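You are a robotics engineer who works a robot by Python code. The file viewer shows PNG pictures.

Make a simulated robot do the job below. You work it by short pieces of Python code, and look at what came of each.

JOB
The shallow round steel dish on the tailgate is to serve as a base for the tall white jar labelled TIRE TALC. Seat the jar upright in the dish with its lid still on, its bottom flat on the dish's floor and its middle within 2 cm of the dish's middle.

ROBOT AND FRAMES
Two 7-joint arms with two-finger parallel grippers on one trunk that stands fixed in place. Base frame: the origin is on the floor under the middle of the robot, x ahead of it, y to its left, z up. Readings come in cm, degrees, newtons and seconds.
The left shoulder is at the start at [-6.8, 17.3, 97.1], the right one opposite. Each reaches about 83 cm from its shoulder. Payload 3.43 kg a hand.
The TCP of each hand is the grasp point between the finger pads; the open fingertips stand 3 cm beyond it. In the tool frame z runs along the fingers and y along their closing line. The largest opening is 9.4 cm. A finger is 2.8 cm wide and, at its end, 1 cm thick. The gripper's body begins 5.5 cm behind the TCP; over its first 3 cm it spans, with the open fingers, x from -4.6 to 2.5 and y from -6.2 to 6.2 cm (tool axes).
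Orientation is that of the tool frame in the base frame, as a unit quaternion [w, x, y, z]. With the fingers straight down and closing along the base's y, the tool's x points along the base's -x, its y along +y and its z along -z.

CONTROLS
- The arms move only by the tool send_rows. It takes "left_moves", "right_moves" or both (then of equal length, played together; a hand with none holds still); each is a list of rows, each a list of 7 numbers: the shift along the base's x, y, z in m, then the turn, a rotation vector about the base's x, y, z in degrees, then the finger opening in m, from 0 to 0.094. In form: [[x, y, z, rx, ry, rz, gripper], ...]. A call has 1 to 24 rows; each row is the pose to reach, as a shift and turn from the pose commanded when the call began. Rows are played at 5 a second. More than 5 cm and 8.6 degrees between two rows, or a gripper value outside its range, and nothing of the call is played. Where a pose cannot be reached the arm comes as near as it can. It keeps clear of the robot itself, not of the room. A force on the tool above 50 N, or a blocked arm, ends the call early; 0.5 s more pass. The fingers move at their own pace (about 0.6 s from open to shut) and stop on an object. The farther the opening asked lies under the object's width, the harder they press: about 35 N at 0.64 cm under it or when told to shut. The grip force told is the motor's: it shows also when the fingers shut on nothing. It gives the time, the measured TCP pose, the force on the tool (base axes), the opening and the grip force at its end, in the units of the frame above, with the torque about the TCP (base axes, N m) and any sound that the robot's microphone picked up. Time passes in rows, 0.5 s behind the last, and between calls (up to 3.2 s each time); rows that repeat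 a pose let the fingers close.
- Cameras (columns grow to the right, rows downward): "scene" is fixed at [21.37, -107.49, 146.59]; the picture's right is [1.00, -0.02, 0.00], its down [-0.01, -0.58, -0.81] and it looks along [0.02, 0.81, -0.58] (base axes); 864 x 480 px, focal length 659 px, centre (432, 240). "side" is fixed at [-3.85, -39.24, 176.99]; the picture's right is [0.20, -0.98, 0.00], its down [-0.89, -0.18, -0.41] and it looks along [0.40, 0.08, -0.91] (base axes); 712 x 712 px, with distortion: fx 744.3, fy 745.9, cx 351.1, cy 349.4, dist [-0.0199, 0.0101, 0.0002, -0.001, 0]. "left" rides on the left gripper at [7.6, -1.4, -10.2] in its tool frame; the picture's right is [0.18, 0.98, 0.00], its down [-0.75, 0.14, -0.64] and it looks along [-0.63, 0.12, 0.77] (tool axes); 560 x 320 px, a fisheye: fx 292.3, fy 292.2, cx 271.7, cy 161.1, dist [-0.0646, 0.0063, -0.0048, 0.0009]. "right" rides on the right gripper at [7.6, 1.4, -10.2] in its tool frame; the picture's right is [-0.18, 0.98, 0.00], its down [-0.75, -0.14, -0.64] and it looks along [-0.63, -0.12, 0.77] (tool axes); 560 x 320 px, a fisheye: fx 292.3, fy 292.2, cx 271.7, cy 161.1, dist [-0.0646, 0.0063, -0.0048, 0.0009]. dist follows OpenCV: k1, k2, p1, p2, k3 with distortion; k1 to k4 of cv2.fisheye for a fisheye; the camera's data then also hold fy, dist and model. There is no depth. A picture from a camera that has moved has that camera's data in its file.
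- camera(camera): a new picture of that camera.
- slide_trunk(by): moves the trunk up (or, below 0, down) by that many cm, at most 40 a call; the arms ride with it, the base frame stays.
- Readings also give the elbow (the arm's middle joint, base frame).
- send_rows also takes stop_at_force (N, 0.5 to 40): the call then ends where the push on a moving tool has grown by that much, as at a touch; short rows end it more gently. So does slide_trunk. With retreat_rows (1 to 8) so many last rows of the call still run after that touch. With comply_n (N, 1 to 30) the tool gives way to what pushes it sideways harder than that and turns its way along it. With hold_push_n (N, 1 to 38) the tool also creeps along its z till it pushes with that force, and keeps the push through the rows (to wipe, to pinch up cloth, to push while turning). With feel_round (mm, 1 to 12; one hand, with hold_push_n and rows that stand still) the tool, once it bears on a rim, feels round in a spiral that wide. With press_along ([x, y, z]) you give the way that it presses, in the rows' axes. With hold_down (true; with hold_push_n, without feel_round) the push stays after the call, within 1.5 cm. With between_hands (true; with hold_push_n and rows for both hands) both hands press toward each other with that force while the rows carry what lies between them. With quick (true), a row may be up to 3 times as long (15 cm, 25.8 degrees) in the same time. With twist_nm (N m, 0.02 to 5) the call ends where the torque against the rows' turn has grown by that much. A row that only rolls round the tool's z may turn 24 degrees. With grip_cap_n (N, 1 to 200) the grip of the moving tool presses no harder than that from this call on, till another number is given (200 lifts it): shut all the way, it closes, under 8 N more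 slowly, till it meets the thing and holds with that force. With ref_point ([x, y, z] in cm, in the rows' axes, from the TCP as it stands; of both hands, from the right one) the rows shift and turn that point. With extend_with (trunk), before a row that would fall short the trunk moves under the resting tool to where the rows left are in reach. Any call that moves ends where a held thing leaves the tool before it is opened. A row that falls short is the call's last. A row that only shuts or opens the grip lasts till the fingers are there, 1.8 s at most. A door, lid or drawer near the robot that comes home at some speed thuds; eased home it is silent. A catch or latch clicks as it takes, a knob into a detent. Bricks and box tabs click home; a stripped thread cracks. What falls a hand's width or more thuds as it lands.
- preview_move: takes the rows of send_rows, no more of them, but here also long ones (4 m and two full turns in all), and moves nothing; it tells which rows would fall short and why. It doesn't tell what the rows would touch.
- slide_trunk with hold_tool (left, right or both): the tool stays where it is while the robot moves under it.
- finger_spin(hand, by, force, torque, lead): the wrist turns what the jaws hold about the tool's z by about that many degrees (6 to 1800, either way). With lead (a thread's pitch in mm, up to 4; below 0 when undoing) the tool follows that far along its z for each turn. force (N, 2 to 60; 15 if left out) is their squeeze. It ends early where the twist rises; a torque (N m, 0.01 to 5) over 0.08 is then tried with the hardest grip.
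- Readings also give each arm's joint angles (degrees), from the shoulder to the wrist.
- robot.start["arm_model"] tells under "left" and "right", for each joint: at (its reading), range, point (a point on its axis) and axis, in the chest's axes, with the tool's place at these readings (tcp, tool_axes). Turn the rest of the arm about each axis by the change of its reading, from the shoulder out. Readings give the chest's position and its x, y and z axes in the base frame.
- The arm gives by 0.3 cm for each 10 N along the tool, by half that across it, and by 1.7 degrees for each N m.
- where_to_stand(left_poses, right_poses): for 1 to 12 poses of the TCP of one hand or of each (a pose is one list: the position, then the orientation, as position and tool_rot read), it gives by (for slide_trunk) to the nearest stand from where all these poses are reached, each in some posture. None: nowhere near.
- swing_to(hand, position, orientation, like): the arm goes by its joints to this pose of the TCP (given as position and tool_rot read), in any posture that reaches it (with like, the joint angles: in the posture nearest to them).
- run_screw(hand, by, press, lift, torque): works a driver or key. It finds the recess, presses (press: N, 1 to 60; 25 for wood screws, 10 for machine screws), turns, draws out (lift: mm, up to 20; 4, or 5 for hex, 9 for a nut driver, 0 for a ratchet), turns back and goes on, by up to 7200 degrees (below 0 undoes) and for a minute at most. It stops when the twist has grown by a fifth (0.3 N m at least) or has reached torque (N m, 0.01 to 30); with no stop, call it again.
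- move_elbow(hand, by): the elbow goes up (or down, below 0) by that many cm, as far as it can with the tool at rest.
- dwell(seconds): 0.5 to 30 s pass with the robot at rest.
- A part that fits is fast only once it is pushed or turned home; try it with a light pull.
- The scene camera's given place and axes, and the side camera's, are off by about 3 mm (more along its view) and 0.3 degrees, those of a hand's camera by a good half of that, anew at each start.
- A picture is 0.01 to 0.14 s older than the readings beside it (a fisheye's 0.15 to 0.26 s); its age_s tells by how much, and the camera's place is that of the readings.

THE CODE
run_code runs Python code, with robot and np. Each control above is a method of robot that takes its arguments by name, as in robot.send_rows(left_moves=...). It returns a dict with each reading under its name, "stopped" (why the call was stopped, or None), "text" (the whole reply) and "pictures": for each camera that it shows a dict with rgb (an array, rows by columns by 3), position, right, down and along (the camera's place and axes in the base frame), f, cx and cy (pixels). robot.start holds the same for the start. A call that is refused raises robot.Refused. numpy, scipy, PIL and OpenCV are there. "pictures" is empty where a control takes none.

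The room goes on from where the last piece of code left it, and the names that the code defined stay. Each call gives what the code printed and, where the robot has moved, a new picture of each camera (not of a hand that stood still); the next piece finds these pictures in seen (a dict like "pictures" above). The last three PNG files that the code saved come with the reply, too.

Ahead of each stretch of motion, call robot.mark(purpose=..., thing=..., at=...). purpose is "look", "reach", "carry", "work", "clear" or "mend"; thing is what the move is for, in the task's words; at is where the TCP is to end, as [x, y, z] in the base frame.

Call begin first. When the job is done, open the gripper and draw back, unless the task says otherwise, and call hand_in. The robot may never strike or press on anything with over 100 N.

Request:
begin()

```text
The code runs in /workdir/runs/start0.
t: 0.0
left_position: [29.2, -5.76, 113.47]
left_tool_rot: [0.0, 0.0, 1.0, 0.0]
left_wrist_force: [0.0, -0.2, -0.4]
left_moment: [0.03, 0.02, -0.02]
left_grip_width: 9.4
left_finger_force: 0.1
left_joint angles: [-53.2, 25.3, -3.8, 63.4, -18.7, 100.1, 46.1]
left_elbow: [8.16, 14.28, 125.36]
right_position: [4.92, -52.58, 109.02]
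right_tool_rot: [0.0, 0.0, 1.0, 0.0]
right_wrist_force: [0.1, 0.9, 0.2]
right_moment: [0.04, -0.02, -0.02]
right_grip_width: 9.38
right_finger_force: 0.1
right_joint angles: [51.9, -16.1, -14.6, 88.8, -3.1, 84.7, -68.6]
right_elbow: [-5.72, -24.63, 128.84]
trunk travel left (down, up): [-25.0, 8.5]
chest position: [-9.8, -0.02, 97.61]
chest axes: [[0.9866, 0.0002, -0.1633], [-0.0002, 1.0, 0.0], [0.1633, 0.0, 0.9866]]
at 0 s; pictures: scene, right, left, side
```

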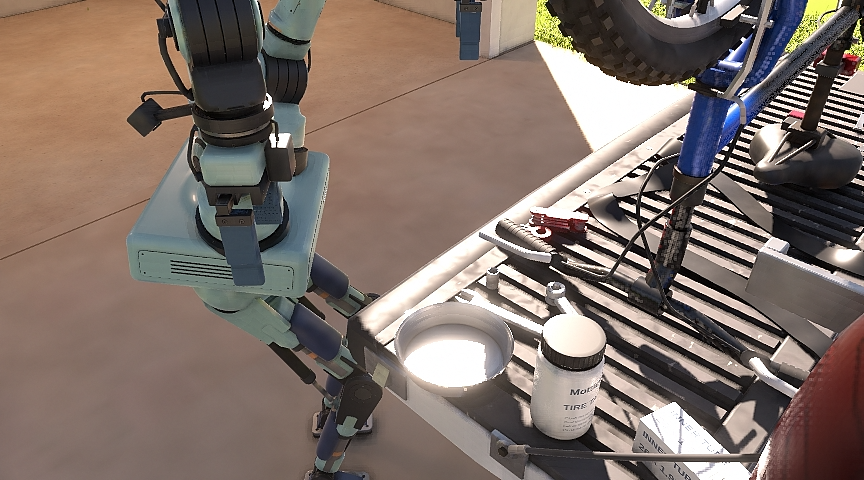

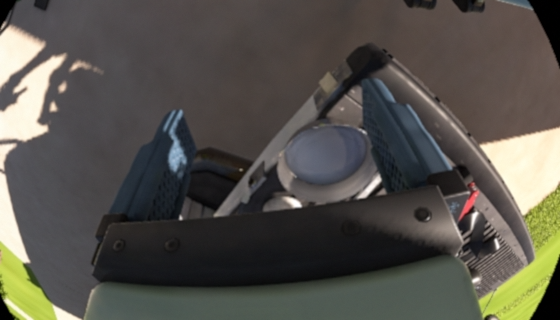

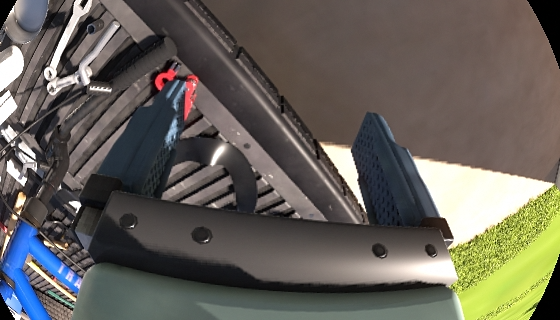

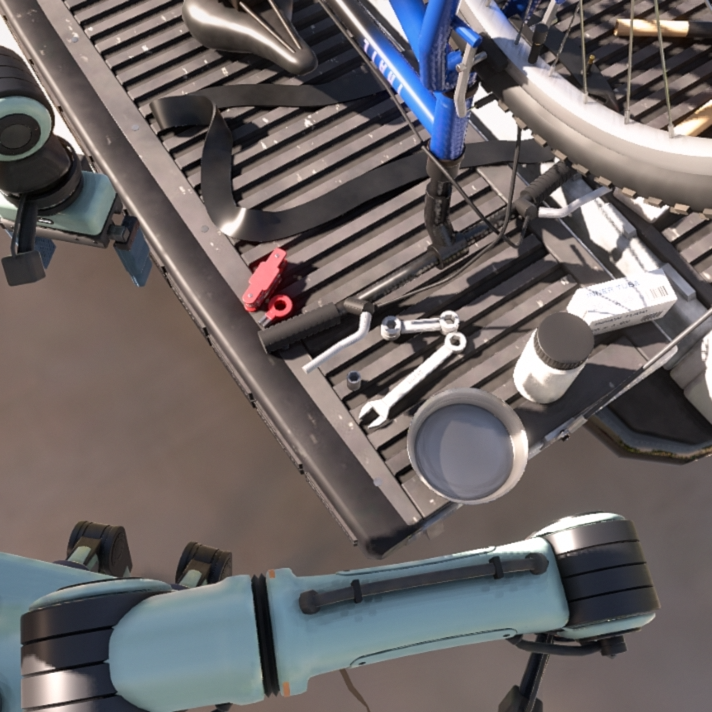

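```python
import numpy as np, cv2
from PIL import Image
S=robot.start
print(S.keys())
for k,p in S['pictures'].items():
    print(k,{a:b for a,b in p.items() if a!='rgb'}, p['rgb'].shape)
print(S['arm_model'])
def crop(p,box,s,name):
    im=Image.fromarray(p['rgb']).crop(box); im=im.resize((im.width*s,im.height*s),Image.BICUBIC); im.save(name)
crop(S['pictures']['scene'],(380,280,640,460),4,'a.png')
crop(S['pictures']['side'],(390,280,630,520),4,'b.png')
```

```text
dict_keys(['stopped', 'text', 't', 'left_position', 'left_tool_rot', 'left_wrist_force', 'left_moment', 'left_grip_width', 'left_finger_force', 'left_joint angles', 'left_elbow', 'right_position', 'right_tool_rot', 'right_wrist_force', 'right_moment', 'right_grip_width', 'right_finger_force', 'right_joint angles', 'right_elbow', 'trunk travel left (down, up)', 'chest position', 'chest axes', 'pictures', 'arm_model'])
scene {'position': array([  21.37, -107.49,  146.59]), 'right': array([ 0.9998, -0.0194,  0.    ]), 'down': array([-0.0113, -0.5799, -0.8146]), 'along': array([ 0.0158,  0.8144, -0.58  ]), 'f': 659.4, 'cx': 432.0, 'cy': 240.0, 'age_s': 0.059} (480, 864, 3)
right {'position': array([ -2.68, -51.26, 119.33]), 'right': array([0.1836, 0.983 , 0.    ]), 'down': array([ 0.7535, -0.1407,  0.6422]), 'along': array([ 0.6312, -0.1179, -0.7665]), 'f': 292.3, 'cx': 271.7, 'cy': 161.1, 'fy': 292.2, 'dist': array([-0.0646,  0.0063, -0.0048,  0.0009]), 'model': 'fisheye', 'age_s': 0.173} (320, 560, 3)
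left {'position': array([ 21.48,  -7.05, 123.93]), 'right': array([-0.1831,  0.9831,  0.0014]), 'down': array([0.753 , 0.1393, 0.6431]), 'along': array([ 0.632 ,  0.1188, -0.7658]), 'f': 292.3, 'cx': 271.7, 'cy': 161.1, 'fy': 292.2, 'dist': array([-0.0646,  0.0063, -0.0048,  0.0009]), 'model': 'fisheye', 'age_s': 0.176} (320, 560, 3)
side {'position': array([ -3.85, -39.24, 176.99]), 'right': array([ 0.1988, -0.98  ,  0.    ]), 'down': array([-0.894 , -0.1814, -0.4096]), 'along': array([ 0.4014,  0.0814, -0.9123]), 'f': 744.3, 'cx': 351.1, 'cy': 349.4, 'fy': 745.9, 'dist': array([-0.0199,  0.0101,  0.0002, -0.001 ,  0.    ]), 'model': 'radial', 'age_s': 0.066} (712, 712, 3)
{'left': {'at': [-53.22, 25.34, -3.84, 63.37, -18.74, 100.05, 46.09], 'range': [[-129.0, 129.0], [-84.0, 118.0], [-147.0, 147.0], [2.0, 147.0], [-164.0, 164.0], [-115.0, 115.0], [-172.0, 172.0]], 'point': [[3.0, 11.92, -14.85], [3.0, 17.34, 0.0], [5.48, 17.23, 9.35], [13.37, 14.16, 30.57], [19.38, 8.62, 36.6], [32.44, -5.73, 42.34], [33.58, -5.73, 35.44]], 'axis': [[0.0, 0.3429, 0.9394], [0.801, 0.5624, -0.2053], [-0.2562, 0.0121, -0.9666], [0.763, 0.6165, -0.1945], [-0.6454, 0.7092, -0.2837], [0.7107, 0.6937, 0.1175], [-0.1632, 0.0, 0.9866]], 'slides': [False, False, False, False, False, False, False], 'tcp': [35.79, -5.73, 22.12], 'tool_axes': [[-0.9866, -0.0001, -0.1632], [-0.0001, 1.0, 0.0], [0.1632, 0.0, -0.9866]]}, 'right': {'at': [51.86, -16.09, -14.57, 88.8, -3.1, 84.72, -68.64], 'range': [[-129.0, 129.0], [-84.0, 118.0], [-147.0, 147.0], [2.0, 147.0], [-164.0, 164.0], [-115.0, 115.0], [-172.0, 172.0]], 'point': [[3.0, -11.92, -14.85], [3.0, -17.34, 0.0], [1.34, -18.55, 9.45], [-1.18, -24.65, 31.32], [1.73, -33.85, 34.49], [9.28, -52.62, 33.85], [10.42, -52.62, 26.95]], 'axis': [[0.0, 0.3429,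 -0.9394], [0.7865, 0.5802, 0.2118], [-0.1712, -0.1247, 0.9773], [0.9105, 0.3591, 0.2053], [0.3729, -0.9273, -0.0317], [0.9188, 0.3642, 0.1521], [0.1633, 0.0001, -0.9866]], 'slides': [False, False, False, False, False, False, False], 'tcp': [12.63, -52.62, 13.63], 'tool_axes': [[-0.9866, -0.0001, -0.1633], [-0.0001, 1.0, 0.0001], [0.1633, 0.0001, -0.9866]]}}
at 0 s; pictures: a.png, b.png
```

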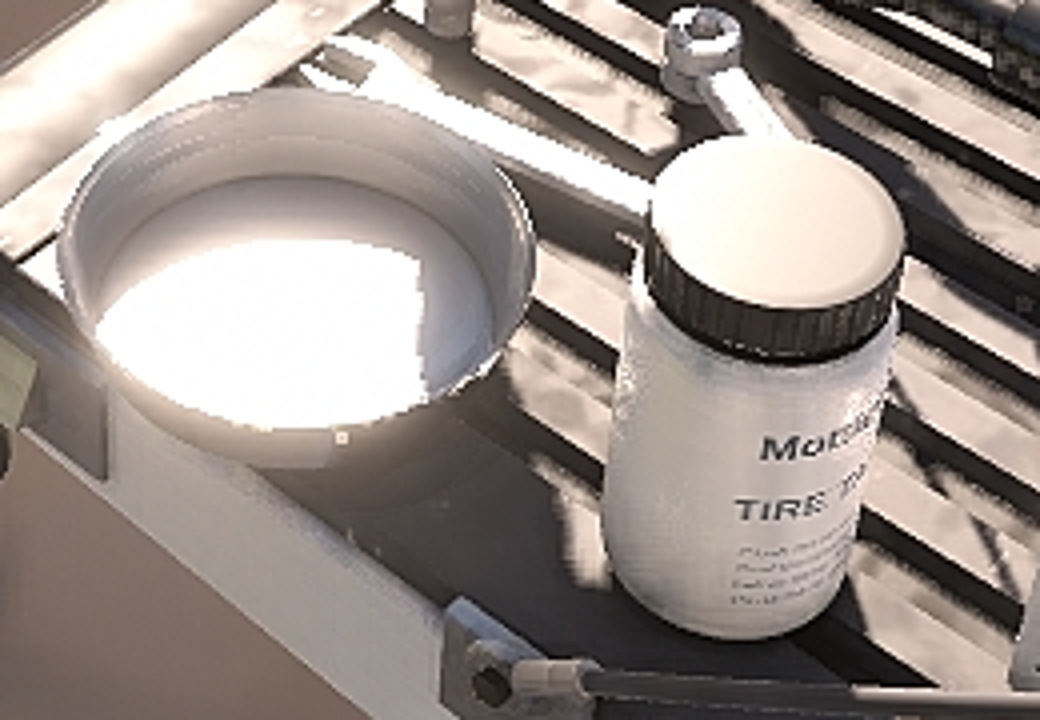

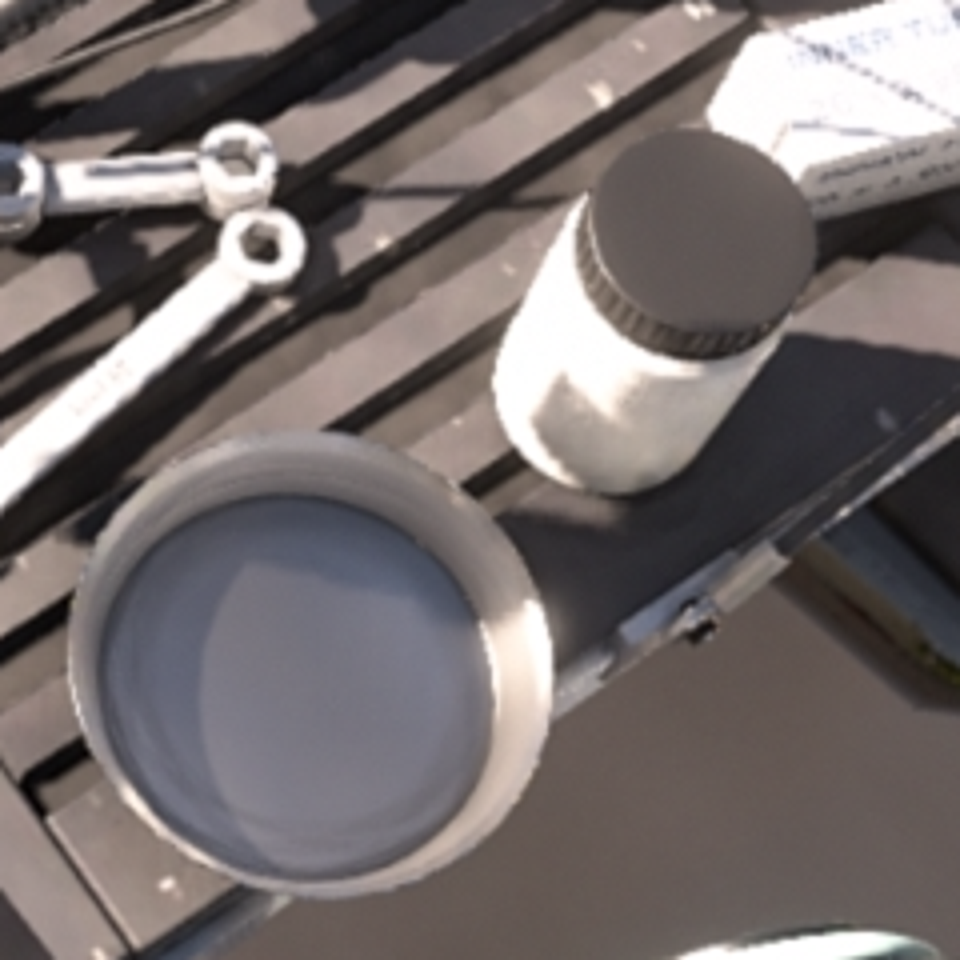

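```python
from scipy.optimize import least_squares
def proj(p,X):
    X=np.atleast_2d(np.array(X,float))-p['position']
    x=X@p['right'];y=X@p['down'];z=X@p['along']
    a=x/z;b=y/z
    fy=p.get('fy',p['f'])
    m=p.get('model')
    if m=='fisheye':
        r=np.hypot(x,y); th=np.arctan2(r,z); k=p['dist']
        td=th*(1+k[0]*th**2+k[1]*th**4+k[2]*th**6+k[3]*th**8)
        a=x/r*td;b=y/r*td
    elif m=='radial':
        k1,k2,p1,p2,k3=p['dist']; r2=a*a+b*b; s=1+k1*r2+k2*r2**2+k3*r2**3
        a,b=a*s+2*p1*a*b+p2*(r2+2*a*a), b*s+p1*(r2+2*b*b)+2*p2*a*b
    return np.stack([p['cx']+p['f']*a,p['cy']+fy*b],1)
def ray(p,uv):
    uv=np.array(uv,float)
    K=np.array([[p['f'],0,p['cx']],[0,p.get('fy',p['f']),p['cy']],[0,0,1]])
    m=p.get('model')
    if m=='fisheye': n=cv2.fisheye.undistortPoints(uv.reshape(1,1,2),K,np.array(p['dist'])).ravel()
    elif m=='radial': n=cv2.undistortPoints(uv.reshape(1,1,2),K,np.array(p['dist'])).ravel()
    else: n=[(uv[0]-p['cx'])/p['f'],(uv[1]-p['cy'])/p['f']]
    d=p['right']*n[0]+p['down']*n[1]+p['along']; return d/np.linalg.norm(d)
def hit(p,uv,z):
    d=ray(p,uv); return p['position']+d*(z-p['position'][2])/d[2]
def tri(obs):
    A=np.zeros((3,3));b=np.zeros(3)
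    for p,uv in obs:
        d=ray(p,uv);M=np.eye(3)-np.outer(d,d);A+=M;b+=M@p['position']
    X=np.linalg.solve(A,b); return X,[np.round(proj(p,X)[0]-uv,1) for p,uv in obs]
sc=S['pictures']['scene'];sd=S['pictures']['side'];rc=S['pictures']['right']
A=lambda pts:np.array(pts,float)/4+[380,280]-0.5
B=lambda pts:np.array(pts,float)/4+[390,280]-0.5
def fitc(obs,x0):
    def res(q):
        r=[]
        for p,pts in obs:
            for uv in pts:
                h=hit(p,uv,q[2]); r.append(np.hypot(*(h[:2]-q[:2]))-q[3])
        return r
    o=least_squares(res,x0); return np.round(o.x,2),np.round(o.fun,2)
rimA=A([(57,255),(90,165),(180,108),(295,88),(420,113),(505,180),(537,262),(505,345),(430,403),(300,432),(170,402),(85,335)])
rimB=B([(68,650),(98,540),(175,460),(300,430),(420,460),(515,545),(553,670),(520,780),(440,860),(320,897),(200,868),(110,780)])
print('rim',fitc([(sc,rimA),(sd,rimB)],[25,-45,80,8]))
lidA=A([(648,210),(680,155),(770,133),(860,160),(905,232),(875,285),(790,309),(700,285)])
lidB=B([(590,215),(625,150),(695,127),(770,153),(816,235),(790,303),(715,332),(630,300)])
print('lid',fitc([(sc,lidA),(sd,lidB)],[35,-50,90,4]))
flA=A([(100,300),(135,230),(200,190),(290,174),(390,195),(460,245),(493,315)])
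flB=B([(100,680),(130,580),(200,515),(290,495),(390,520),(465,590),(493,690),(460,795),(380,862),(300,876),(200,850),(125,770)])
print('floor',fitc([(sc,flA),(sd,flB)],[25,-45,78,7]))
botA=A([(607,560),(640,605),(690,630),(745,638),(800,622),(840,585)])
botB=B([(495,400),(515,445),(560,482),(610,493),(660,482),(690,455)])
print('bot',fitc([(sc,botA),(sd,botB)],[35,-50,78,4]))
print(tri([(sc,A([(490,686)])[0]),(sd,B([(702,622)])[0])]))
print(tri([(sc,A([(703,28)])[0]),(sd,B([(238,158)])[0])]))
```

```text
rim (array([ 25.34, -47.88,  88.67,   7.47]), array([ 0.11,  0.17,  0.03,  0.01, -0.  , -0.18, -0.12, -0.13, -0.01,
        0.17,  0.15,  0.13, -0.02, -0.  ,  0.11,  0.06,  0.13,  0.15,
        0.02, -0.23, -0.29, -0.11, -0.01, -0.12]))
lid (array([ 37.48, -56.57,  97.92,   3.34]), array([ 0.13, -0.01, -0.02,  0.05, -0.1 , -0.12,  0.05,  0.21, -0.01,
        0.  ,  0.09,  0.09, -0.04, -0.12, -0.13, -0.08]))
floor (array([ 25.35, -47.87,  85.96,   6.22]), array([ 0.12,  0.12,  0.04, -0.03, -0.16, -0.2 , -0.07,  0.02, -0.03,
        0.07,  0.09,  0.18,  0.16, -0.02, -0.17, -0.1 , -0.08,  0.06,
        0.  ]))
bot (array([117.44, -56.69, 149.05, 110.14]), array([-0.07, -0.08, -0.05, -0.  ,  0.07,  0.14, -0.34,  0.07,  0.32,
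        0.28,  0.02, -0.36]))
(array([ 30.38960005, -60.76515124,  84.05255833]), [array([ 1.8, -0.7]), array([0.1, 1.8])])
(array([ 38.74506142, -43.05437094,  93.56056557]), [array([ 4., -2.]), array([-0.2,  4.6])])
at 0 s; pictures: none, as the robot has not moved
```

```python
def circ(c,z,r,n=80):
    t=np.linspace(0,2*np.pi,n); return np.stack([c[0]+r*np.cos(t),c[1]+r*np.sin(t),np.full(n,z)],1)
def overlay(p,box,s,curves,name):
    im=np.array(Image.fromarray(p['rgb']).crop(box).resize(((box[2]-box[0])*s,(box[3]-box[1])*s),Image.BICUBIC))
    for C,col in curves:
        uv=(proj(p,C)+0.5-np.array(box[:2]))*s
        cv2.polylines(im,[np.round(uv).astype(np.int32)],False,col,1,cv2.LINE_AA)
    Image.fromarray(im).save(name)
J=(37.48,-56.57);D=(25.34,-47.88)
cur=[(circ(J,97.92,3.34),(255,0,0)),(circ(J,96.2,3.34),(255,0,0)),(circ(J,94.5,3.6),(0,255,0)),(circ(J,86.3,3.6),(0,255,0)),(circ(J,85.6,3.2),(0,0,255)),(circ(D,88.67,7.47),(255,0,0)),(circ(D,85.96,6.22),(0,255,0))]
overlay(sc,(380,280,640,460),4,cur,'a.png');overlay(sd,(390,280,630,520),4,cur,'b.png')
crop(sc,(500,0,864,480),2,'c.png')
for z in [85,85.5,86]:
    print(z,[np.round(np.hypot(*(hit(sc,uv,z)[:2]-J)),2) for uv in botA],[np.round(np.hypot(*(hit(sd,uv,z)[:2]-J)),2) for uv in botB])
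```

```text
85 [np.float64(3.64), np.float64(3.69), np.float64(3.59), np.float64(3.53), np.float64(3.41), np.float64(3.48)] [np.float64(3.59), np.float64(3.53), np.float64(3.49), np.float64(3.43), np.float64(3.45), np.float64(3.43)]
85.5 [np.float64(3.84), np.float64(4.03), np.float64(3.99), np.float64(3.92), np.float64(3.7), np.float64(3.57)] [np.float64(3.72), np.float64(3.73), np.float64(3.71), np.float64(3.62), np.float64(3.55), np.float64(3.43)]
86 [np.float64(4.07), np.float64(4.38), np.float64(4.39), np.float64(4.31), np.float64(4.01), np.float64(3.71)] [np.float64(3.86), np.float64(3.93), np.float64(3.94), np.float64(3.82), np.float64(3.66), np.float64(3.45)]
at 0 s; pictures: a.png, b.png, c.png
```

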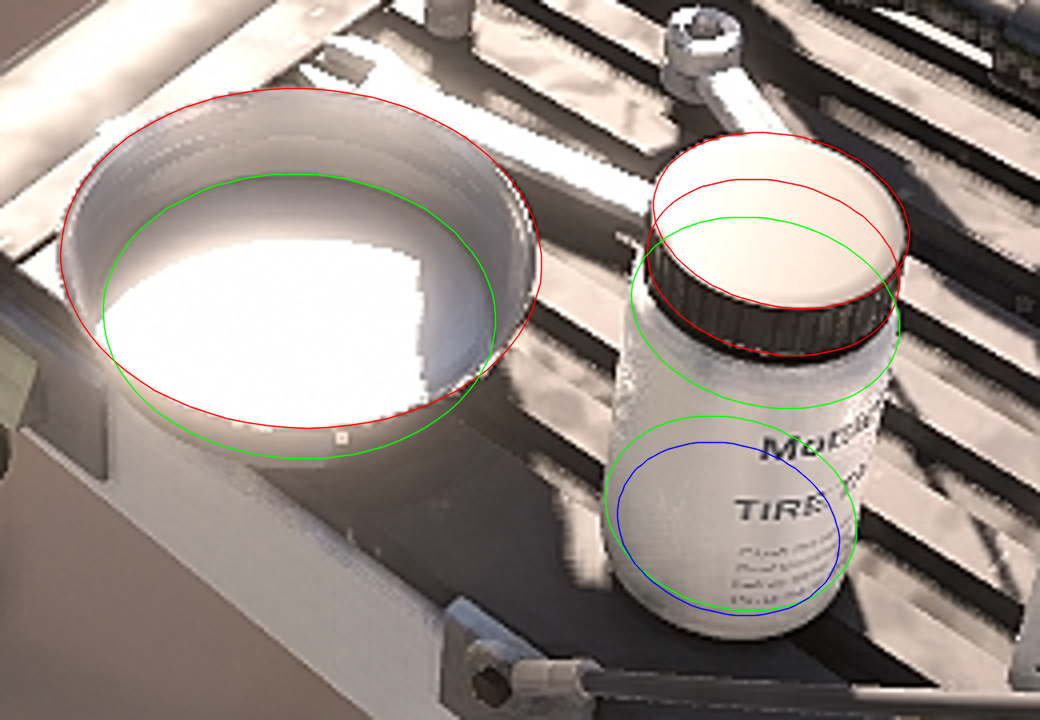

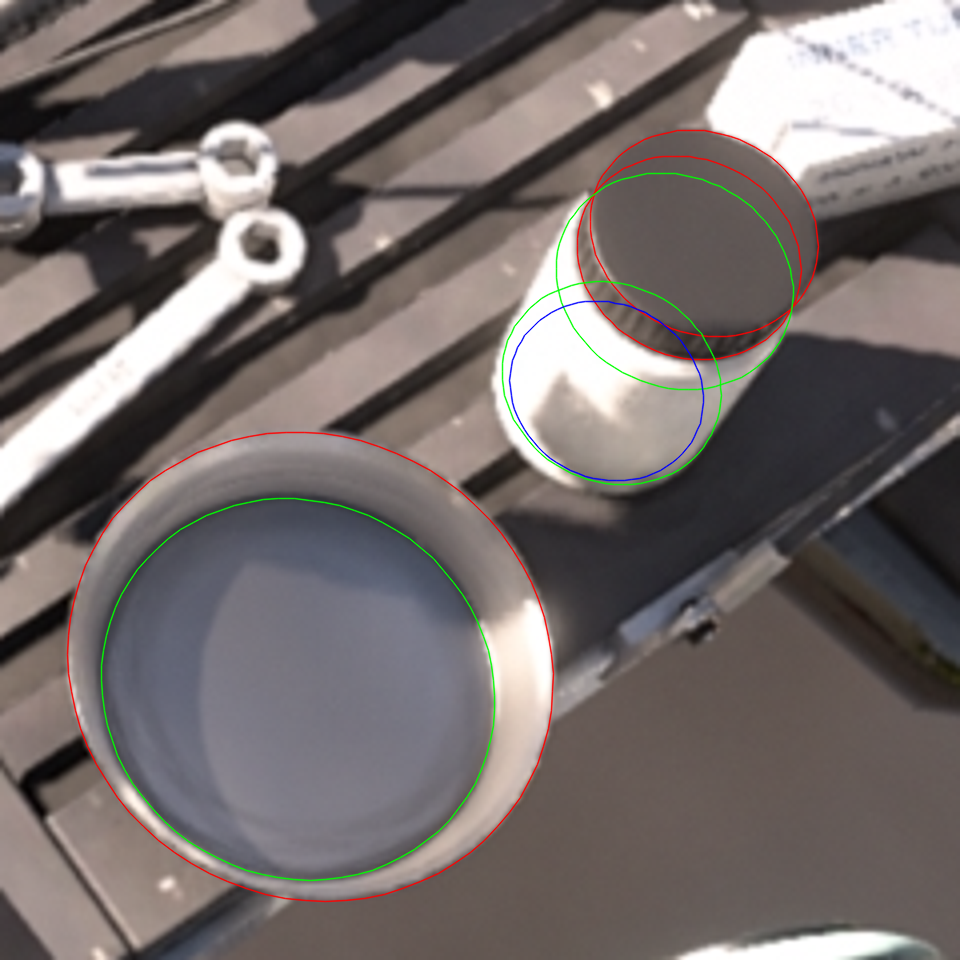

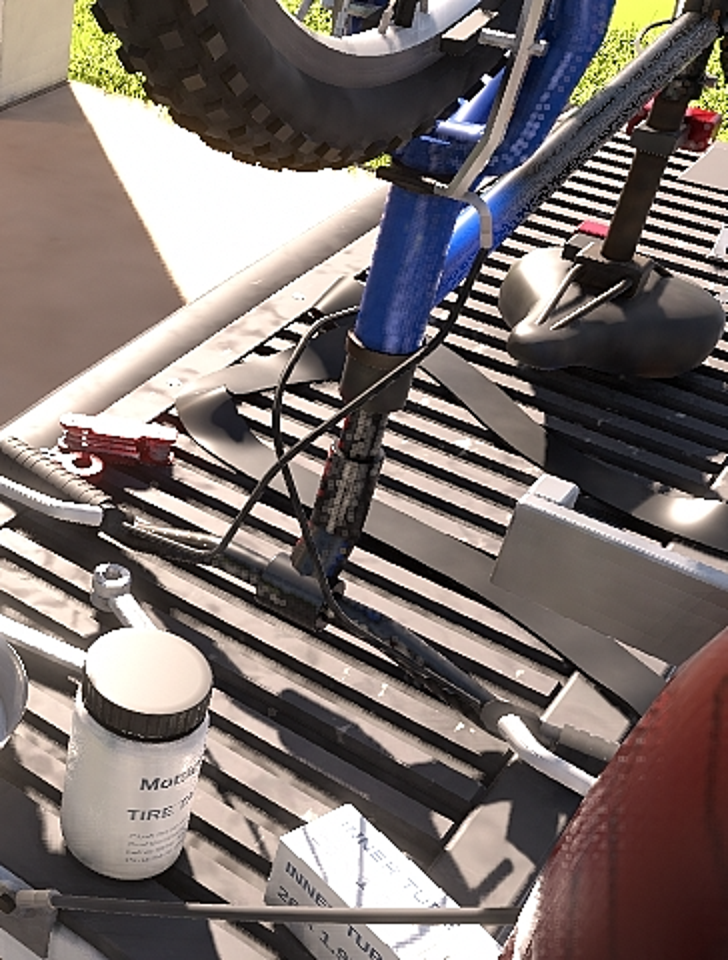

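```python
crop(sc,(520,0,864,220),3,'a.png')
crop(sd,(380,0,712,260),3,'b.png')
overlay(rc,(230,70,430,230),5,[(circ(D,88.67,7.47),(255,0,0)),(circ(D,85.96,6.22),(0,255,0)),(circ(J,97.92,3.34),(255,0,0)),(circ(J,85.2,3.6),(0,255,0))],'c.png')
print('stem/bar',tri([(sc,(648,293)),(sd,(447,250))]))
print('head tube low',tri([(sc,(692,172)),(sd,(446,155))]))
print('lever tip',tri([(sc,(481,234)),(sd,(306,369))]))
print('socket',tri([(sc,(492,272)),(sd,(354,378))]))
```

```text
stem/bar (array([ 51.15461447, -41.3423512 ,  90.54555096]), [array([ 0.4, -0.2]), array([-0. ,  0.4])])
head tube low (array([ 53.70285195, -38.93770188, 107.19278699]), [array([-1.9,  1.2]), array([ 0.4, -2.1])])
lever tip (array([ 30.45673666, -26.45746177,  89.97193779]), [array([ 1.1, -0.5]), array([0. , 1.4])])
socket (array([ 31.60192336, -32.43412125,  87.35627487]), [array([ 0.5, -0.2]), array([0. , 0.6])])
at 0 s; pictures: a.png, b.png, c.png
```

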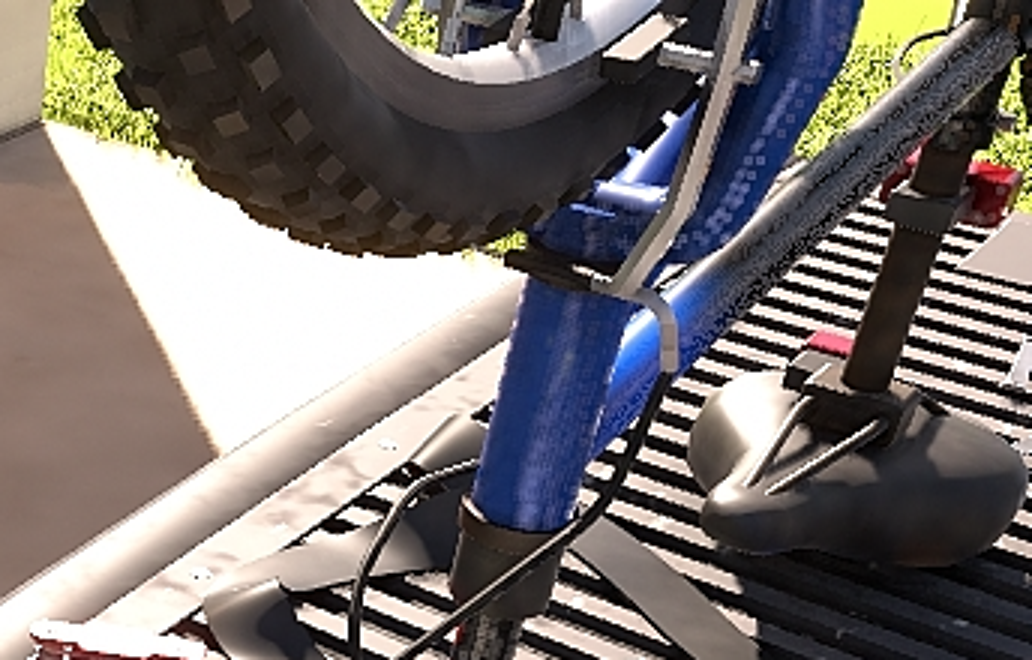

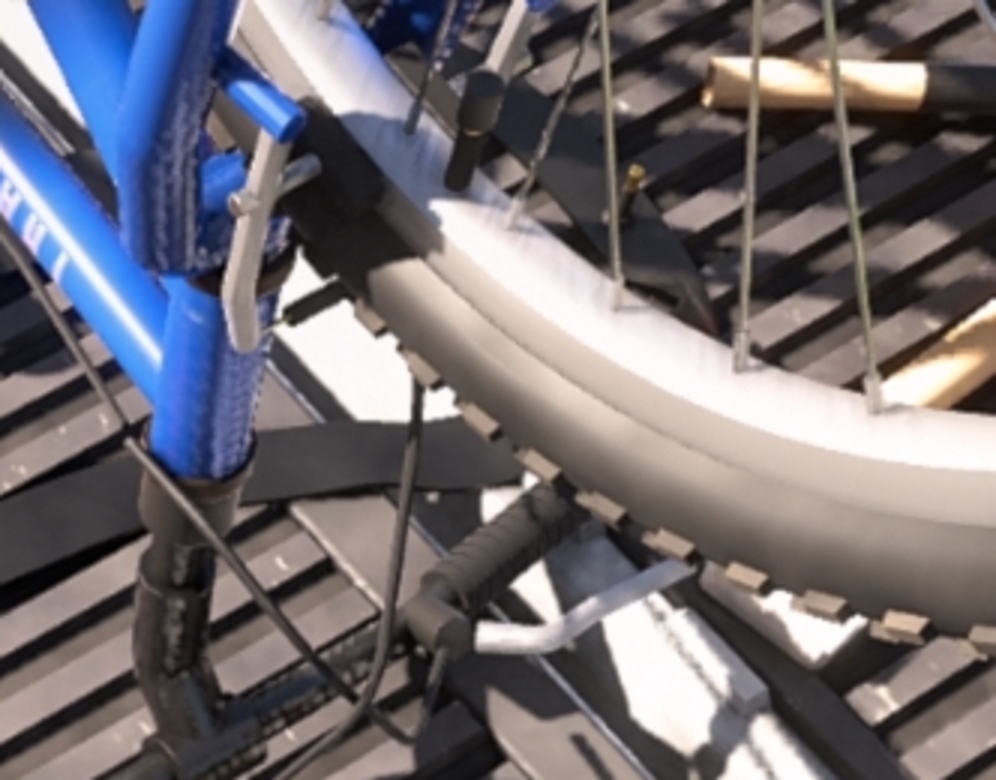

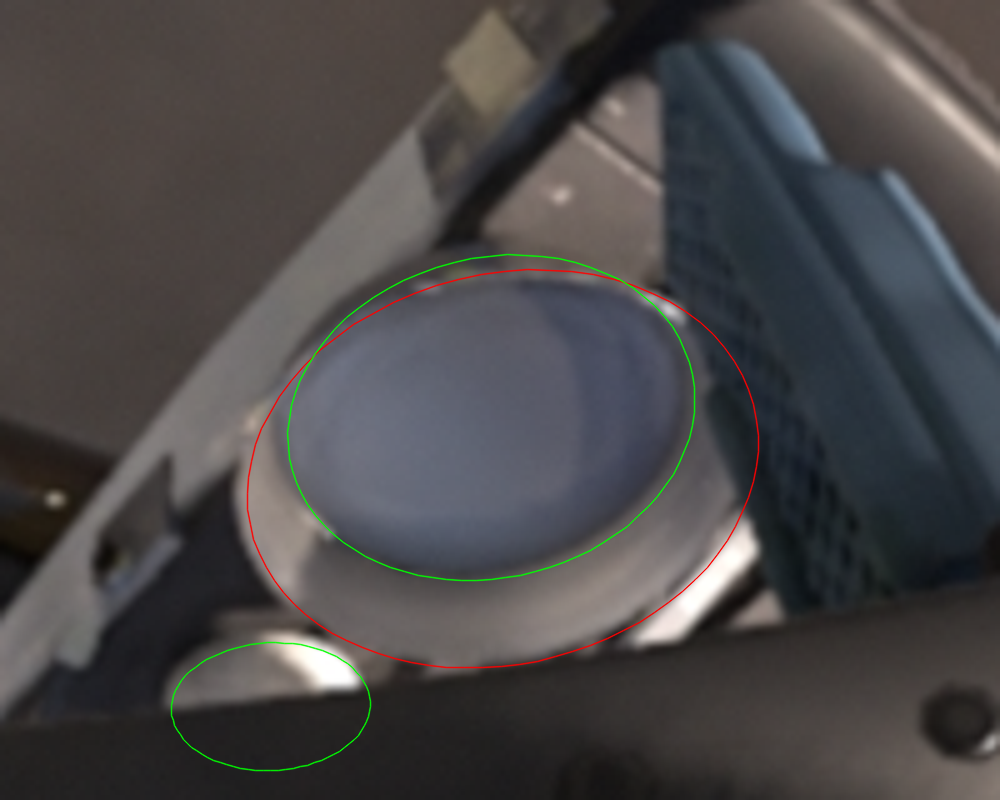

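```python
from scipy.spatial.transform import Rotation as Rot, Slerp
tA=np.array([(80,5),(118,80),(165,145),(215,190),(290,235),(370,256),(450,250),(530,225),(620,160)])/3+[520,0]-.5
tB=np.array([(360,320),(410,375),(470,430),(590,515),(730,585),(890,640),(985,660)])/3+[380,0]-.5
def wheel(q,n=720):
    t=np.linspace(0,2*np.pi,n);u=np.array([np.cos(q[3]),np.sin(q[3]),0])
    return q[:3]+30.3*(np.outer(np.cos(t),u)+np.outer(np.sin(t),[0,0,1]))
def wres(q):
    W=wheel(q);r=[]
    for p,pts in[(sc,tA),(sd,tB)]:
        for uv in pts:
            d=ray(p,uv);V=W-p['position'];V=V[V[:,2]+p['position'][2]<q[2]+5]
            r.append(np.min(np.linalg.norm(V-np.outer(V@d,d),axis=1))-2.8)
    return r
for x0 in ([48,-44,155,0.72],[50,-42,153,0.72],[46,-46,158,0.72]):
    o=least_squares(wres,x0);print(np.round(o.x,2),np.round(o.fun,1))
WQ=o.x;W=wheel(WQ)
print(np.round(W[360:560:20],1))
R0=Rot.from_quat([0,1,0,0])
def toolR(yaw,tilt): return Rot.from_euler('z',yaw,degrees=True)*Rot.from_euler('y',-tilt,degrees=True)*R0
RG=toolR(-38,50);print(np.round(RG.as_matrix(),2))
tz=RG.as_matrix()[:,2]
G=np.array([37.42,-56.6,93.8])-0.7*tz
P0=np.array(S['right_position'])
PRE=G-11*tz
print(G,PRE)
rv=(RG*R0.inv()).as_rotvec(degrees=True);print(rv,np.linalg.norm(rv))
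PL=G+np.array([D[0]-J[0],D[1]-J[1],1.1])
rows=[list((p-P0)/100)+list(rv)+[0.094] for p in [PRE,G,G+[0,0,6],PL+[0,0,5],PL,PL-11*tz]]
print(robot.preview_move(right_moves=rows)['text'])
```

```text
[ 47.95 -44.68 155.38   0.81] [-0.1  0.   0.1 -0.  -0.   0.  -0.   0.1 -0.1 -0.2 -0.   0.1  0.1  0.
 -0.  -0. ]
[ 47.95 -44.68 155.38   0.81] [-0.1  0.   0.1 -0.  -0.   0.  -0.   0.1 -0.1 -0.2 -0.   0.1  0.1  0.
 -0.  -0. ]
[ 47.95 -44.68 155.38   0.81] [-0.1  0.   0.1 -0.  -0.   0.  -0.   0.1 -0.1 -0.2 -0.   0.1  0.1  0.
 -0.  -0. ]
[[ 27.1 -66.6 155.2]
 [ 27.4 -66.3 150. ]
 [ 28.4 -65.3 144.9]
 [ 29.9 -63.6 140.1]
 [ 32.  -61.4 135.8]
 [ 34.6 -58.7 132.1]
 [ 37.6 -55.5 129.1]
 [ 40.9 -52.1 126.8]
 [ 44.5 -48.4 125.5]
 [ 48.1 -44.5 125.1]]
[[-0.51  0.62  0.6 ]
 [ 0.4   0.79 -0.47]
 [-0.77  0.   -0.64]]
[ 36.99744412 -56.26986316  94.24995133] [ 30.35728027 -51.08199859 101.32061503]
[-16.56453365 -48.10689882 -35.52275706] 62.05258865187759
every row is in reach
at 0 s; pictures: scene, side
```

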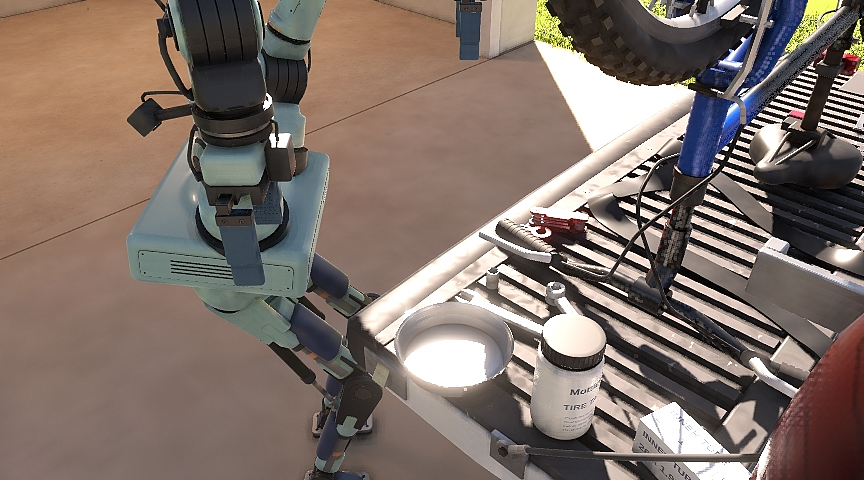

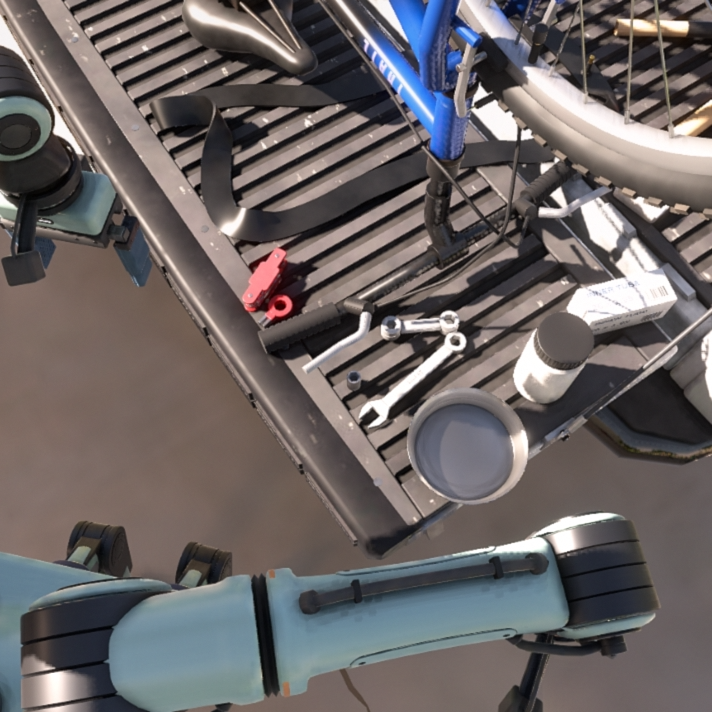

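```python
def ease(n):
    s=np.linspace(0,1,n+1)[1:]; return 0.35*s+0.65*(3*s**2-2*s**3)
def bez(pts,s):
    pts=[np.array(p,float) for p in pts]
    while len(pts)>1: pts=[(1-s)*a+s*b for a,b in zip(pts[:-1],pts[1:])]
    return pts[0]
rows=[]
for s in ease(13):
    p=bez([P0,PRE-7*tz,PRE],s)
    rows.append(list((p-P0)/100)+list(rv*s)+[0.094])
print(np.round(np.linalg.norm(np.diff(np.vstack([np.zeros(7),rows])[:,:3],axis=0),axis=1)*100,1))
robot.mark(purpose="reach",thing="tall white jar labelled TIRE TALC",at=[float(v) for v in np.round(G,1)])
r=robot.send_rows(right_moves=rows);print(r['text'])
CMD=PRE.copy()
```

```text
[1.6 2.4 2.9 3.1 3.2 3.  2.7 2.3 1.9 1.5 1.2 0.9 0.5]
t: 3.2
left_position: [29.2, -5.75, 113.47]
left_tool_rot: [0.0, 0.0, 1.0, 0.0]
left_wrist_force: [0.1, -0.3, -0.5]
left_moment: [-0.03, 0.0, 0.01]
left_grip_width: 9.4
left_finger_force: 0.0
left_joint angles: [-53.2, 25.3, -3.8, 63.4, -18.7, 100.0, 46.1]
left_elbow: [8.16, 14.28, 125.36]
right_position: [30.49, -51.22, 101.29]
right_tool_rot: [0.398, 0.295, 0.858, -0.136]
right_wrist_force: [0.7, 0.2, -0.2]
right_moment: [0.02, -0.01, 0.02]
right_grip_width: 9.38
right_finger_force: 0.1
right_joint angles: [61.0, -12.8, 21.3, 116.6, -0.7, 5.5, -5.1]
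right_elbow: [-2.42, -24.66, 128.37]
right joints allow a turn about the tool's z of: [250.0, -230.0]
trunk travel left (down, up): [-25.0, 8.5]
chest position: [-9.8, -0.01, 97.61]
chest axes: [[0.9866, 0.0, -0.1633], [0.0, 1.0, -0.0001], [0.1633, 0.0001, 0.9866]]
at 3 s; pictures: scene, right, side
```

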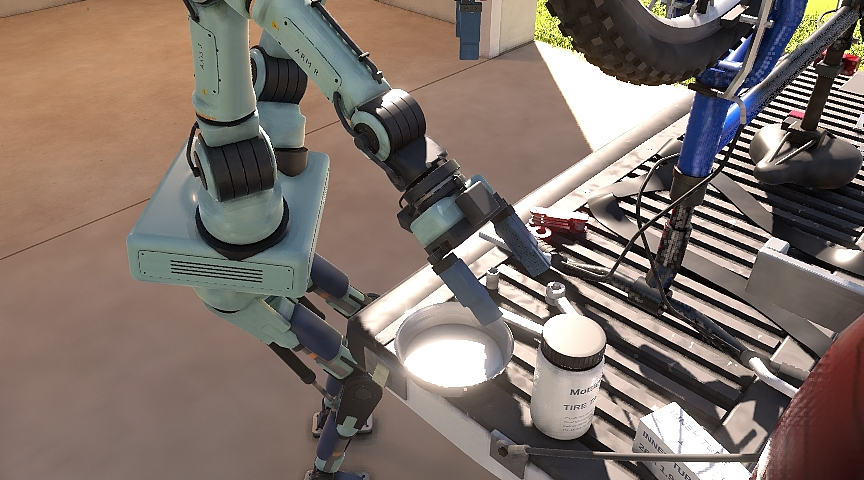

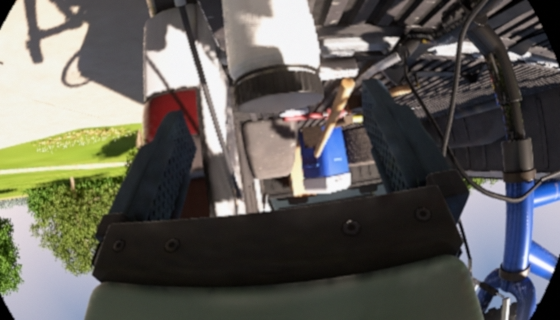

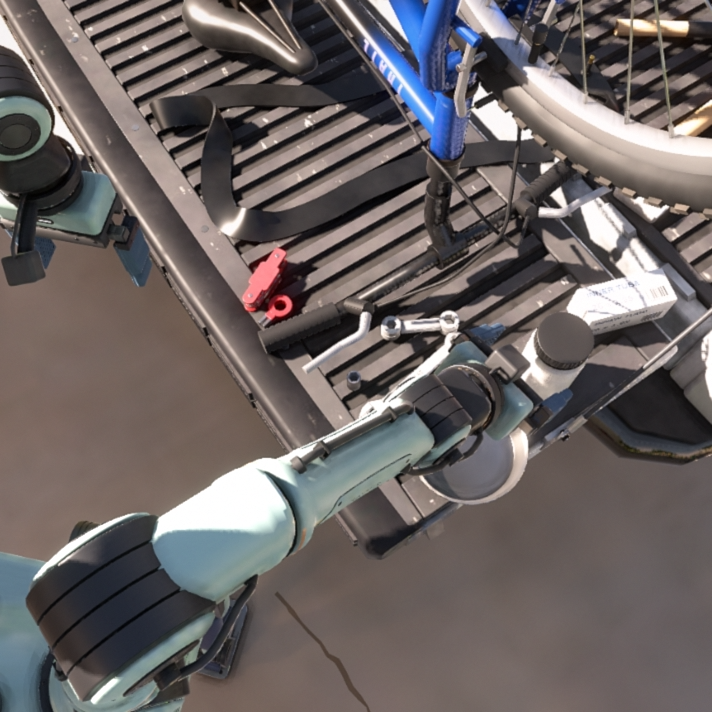

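```python
h=seen['right'];print({a:b for a,b in h.items() if a!='rgb'})
J2=(37.42,-56.6)
cur=[(circ(J2,97.92,3.34),(255,0,0)),(circ(J2,96.2,3.34),(255,0,0)),(circ(J2,94.8,3.7),(0,255,0)),(circ(J2,91,3.7),(0,255,0))]
overlay(h,(150,0,410,170),4,cur,'a.png')
crop(h,(200,0,350,130),7,'b.png')
crop(seen['scene'],(380,140,640,460),3,'c.png')
```

```text
{'position': array([ 21.37, -42.11, 102.  ]), 'right': array([0.6998, 0.7004, 0.1404]), 'down': array([-0.0914, -0.1072,  0.99  ]), 'along': array([ 0.7084, -0.7057, -0.011 ]), 'f': 292.3, 'cx': 271.7, 'cy': 161.1, 'fy': 292.2, 'dist': array([-0.0646,  0.0063, -0.0048,  0.0009]), 'model': 'fisheye', 'age_s': 0.17}
at 3 s; pictures: a.png, b.png, c.png
```

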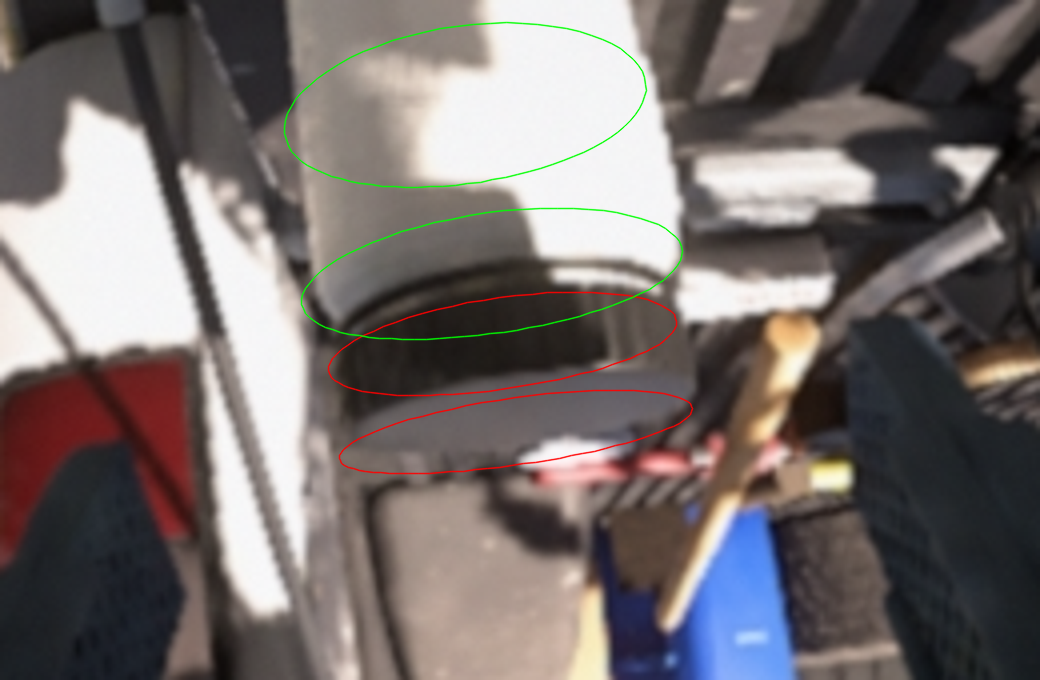

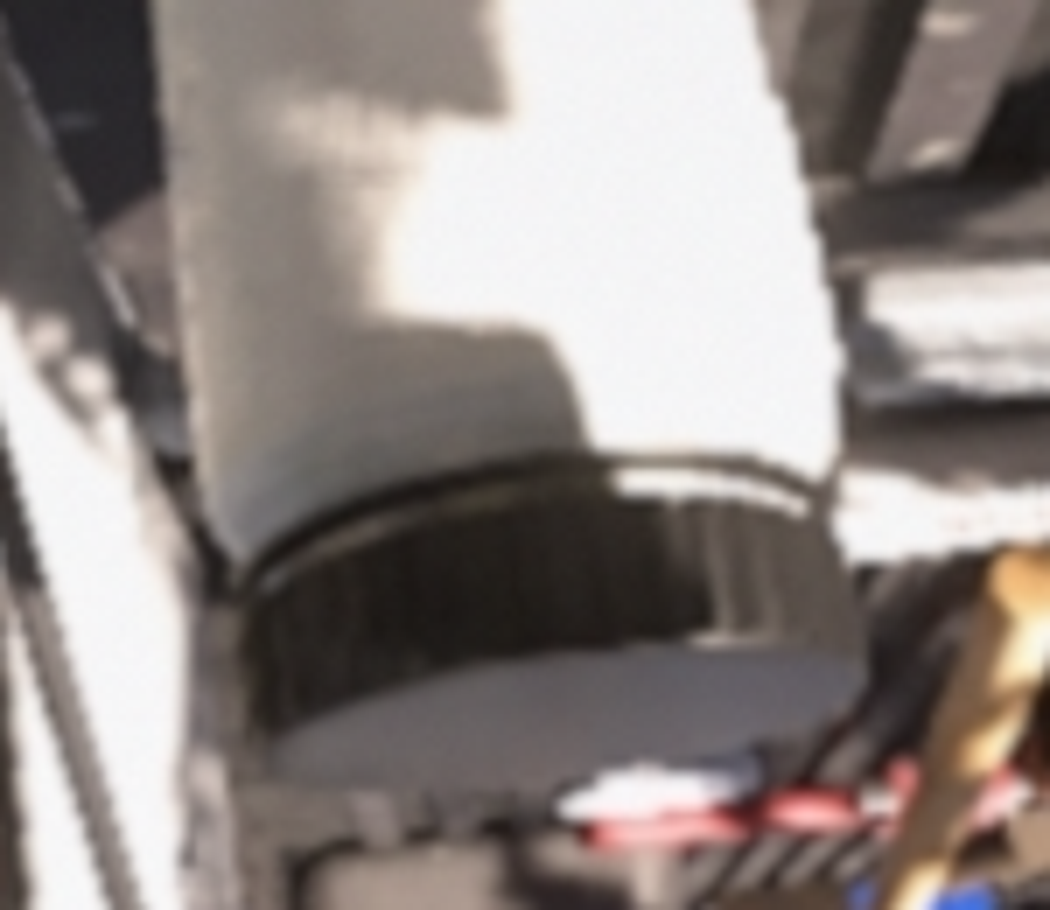

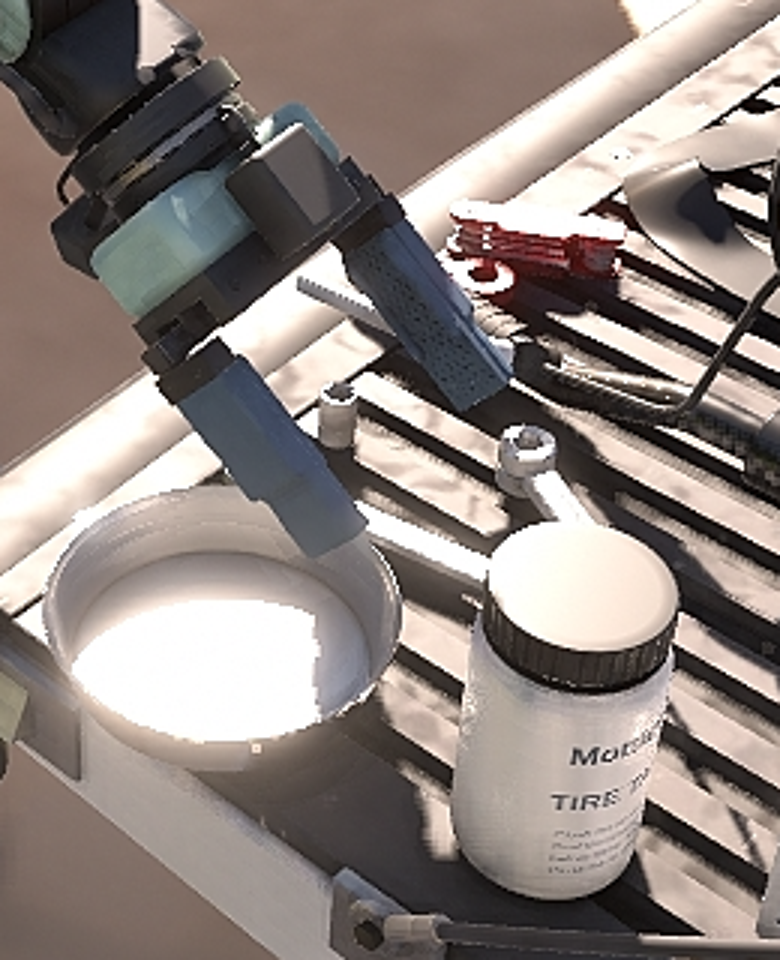

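```python
JAR=np.array([37.52,-56.5,93.5])
G=JAR-0.8*tz
rows=[list((G-CMD)*s/100)+[0,0,0,0.094] for s in ease(7)]
robot.mark(purpose="reach",thing="tall white jar labelled TIRE TALC",at=[float(v) for v in np.round(G,1)])
r=robot.send_rows(right_moves=rows);print(r['stopped'],r['right_position'],r['right_wrist_force'])
CMD=G.copy()
if r['stopped'] is None and np.linalg.norm(r['right_wrist_force'])<3:
    r=robot.send_rows(right_moves=[[0,0,0,0,0,0,0.0]],grip_cap_n=22);print(r['text'])
```

```text
None [37.15, -56.19, 94.06] [-0.9, 0.1, 0.5]
t: 7.2
left_position: [29.2, -5.76, 113.47]
left_tool_rot: [0.0, 0.0, 1.0, 0.0]
left_wrist_force: [0.3, -0.5, -0.3]
left_mean force: [0.0, 0.01, -0.28]
left_moment: [-0.03, 0.0, -0.02]
left_grip_width: 9.4
left_finger_force: 0.2
left_joint angles: [-53.2, 25.3, -3.8, 63.4, -18.7, 100.0, 46.1]
left_elbow: [8.16, 14.28, 125.36]
right_position: [37.14, -56.23, 94.08]
right_tool_rot: [0.399, 0.295, 0.857, -0.138]
right_wrist_force: [-0.1, -0.2, -0.3]
right_mean force: [0.12, -0.24, 0.25]
right_moment: [0.02, 0.02, 0.01]
right_grip_width: 7.06
right_finger_force: 20.9
right_joint angles: [73.2, 9.7, 40.9, 103.3, -97.6, 10.8, 84.0]
right_elbow: [2.02, -34.73, 122.93]
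right joints allow a turn about the tool's z of: [90.0, -260.0]
trunk travel left (down, up): [-25.0, 8.5]
chest position: [-9.8, -0.02, 97.62]
chest axes: [[0.9866, 0.0, -0.1633], [0.0, 1.0, 0.0], [0.1633, 0.0, 0.9866]]
at 7 s; pictures: scene, right, side
```

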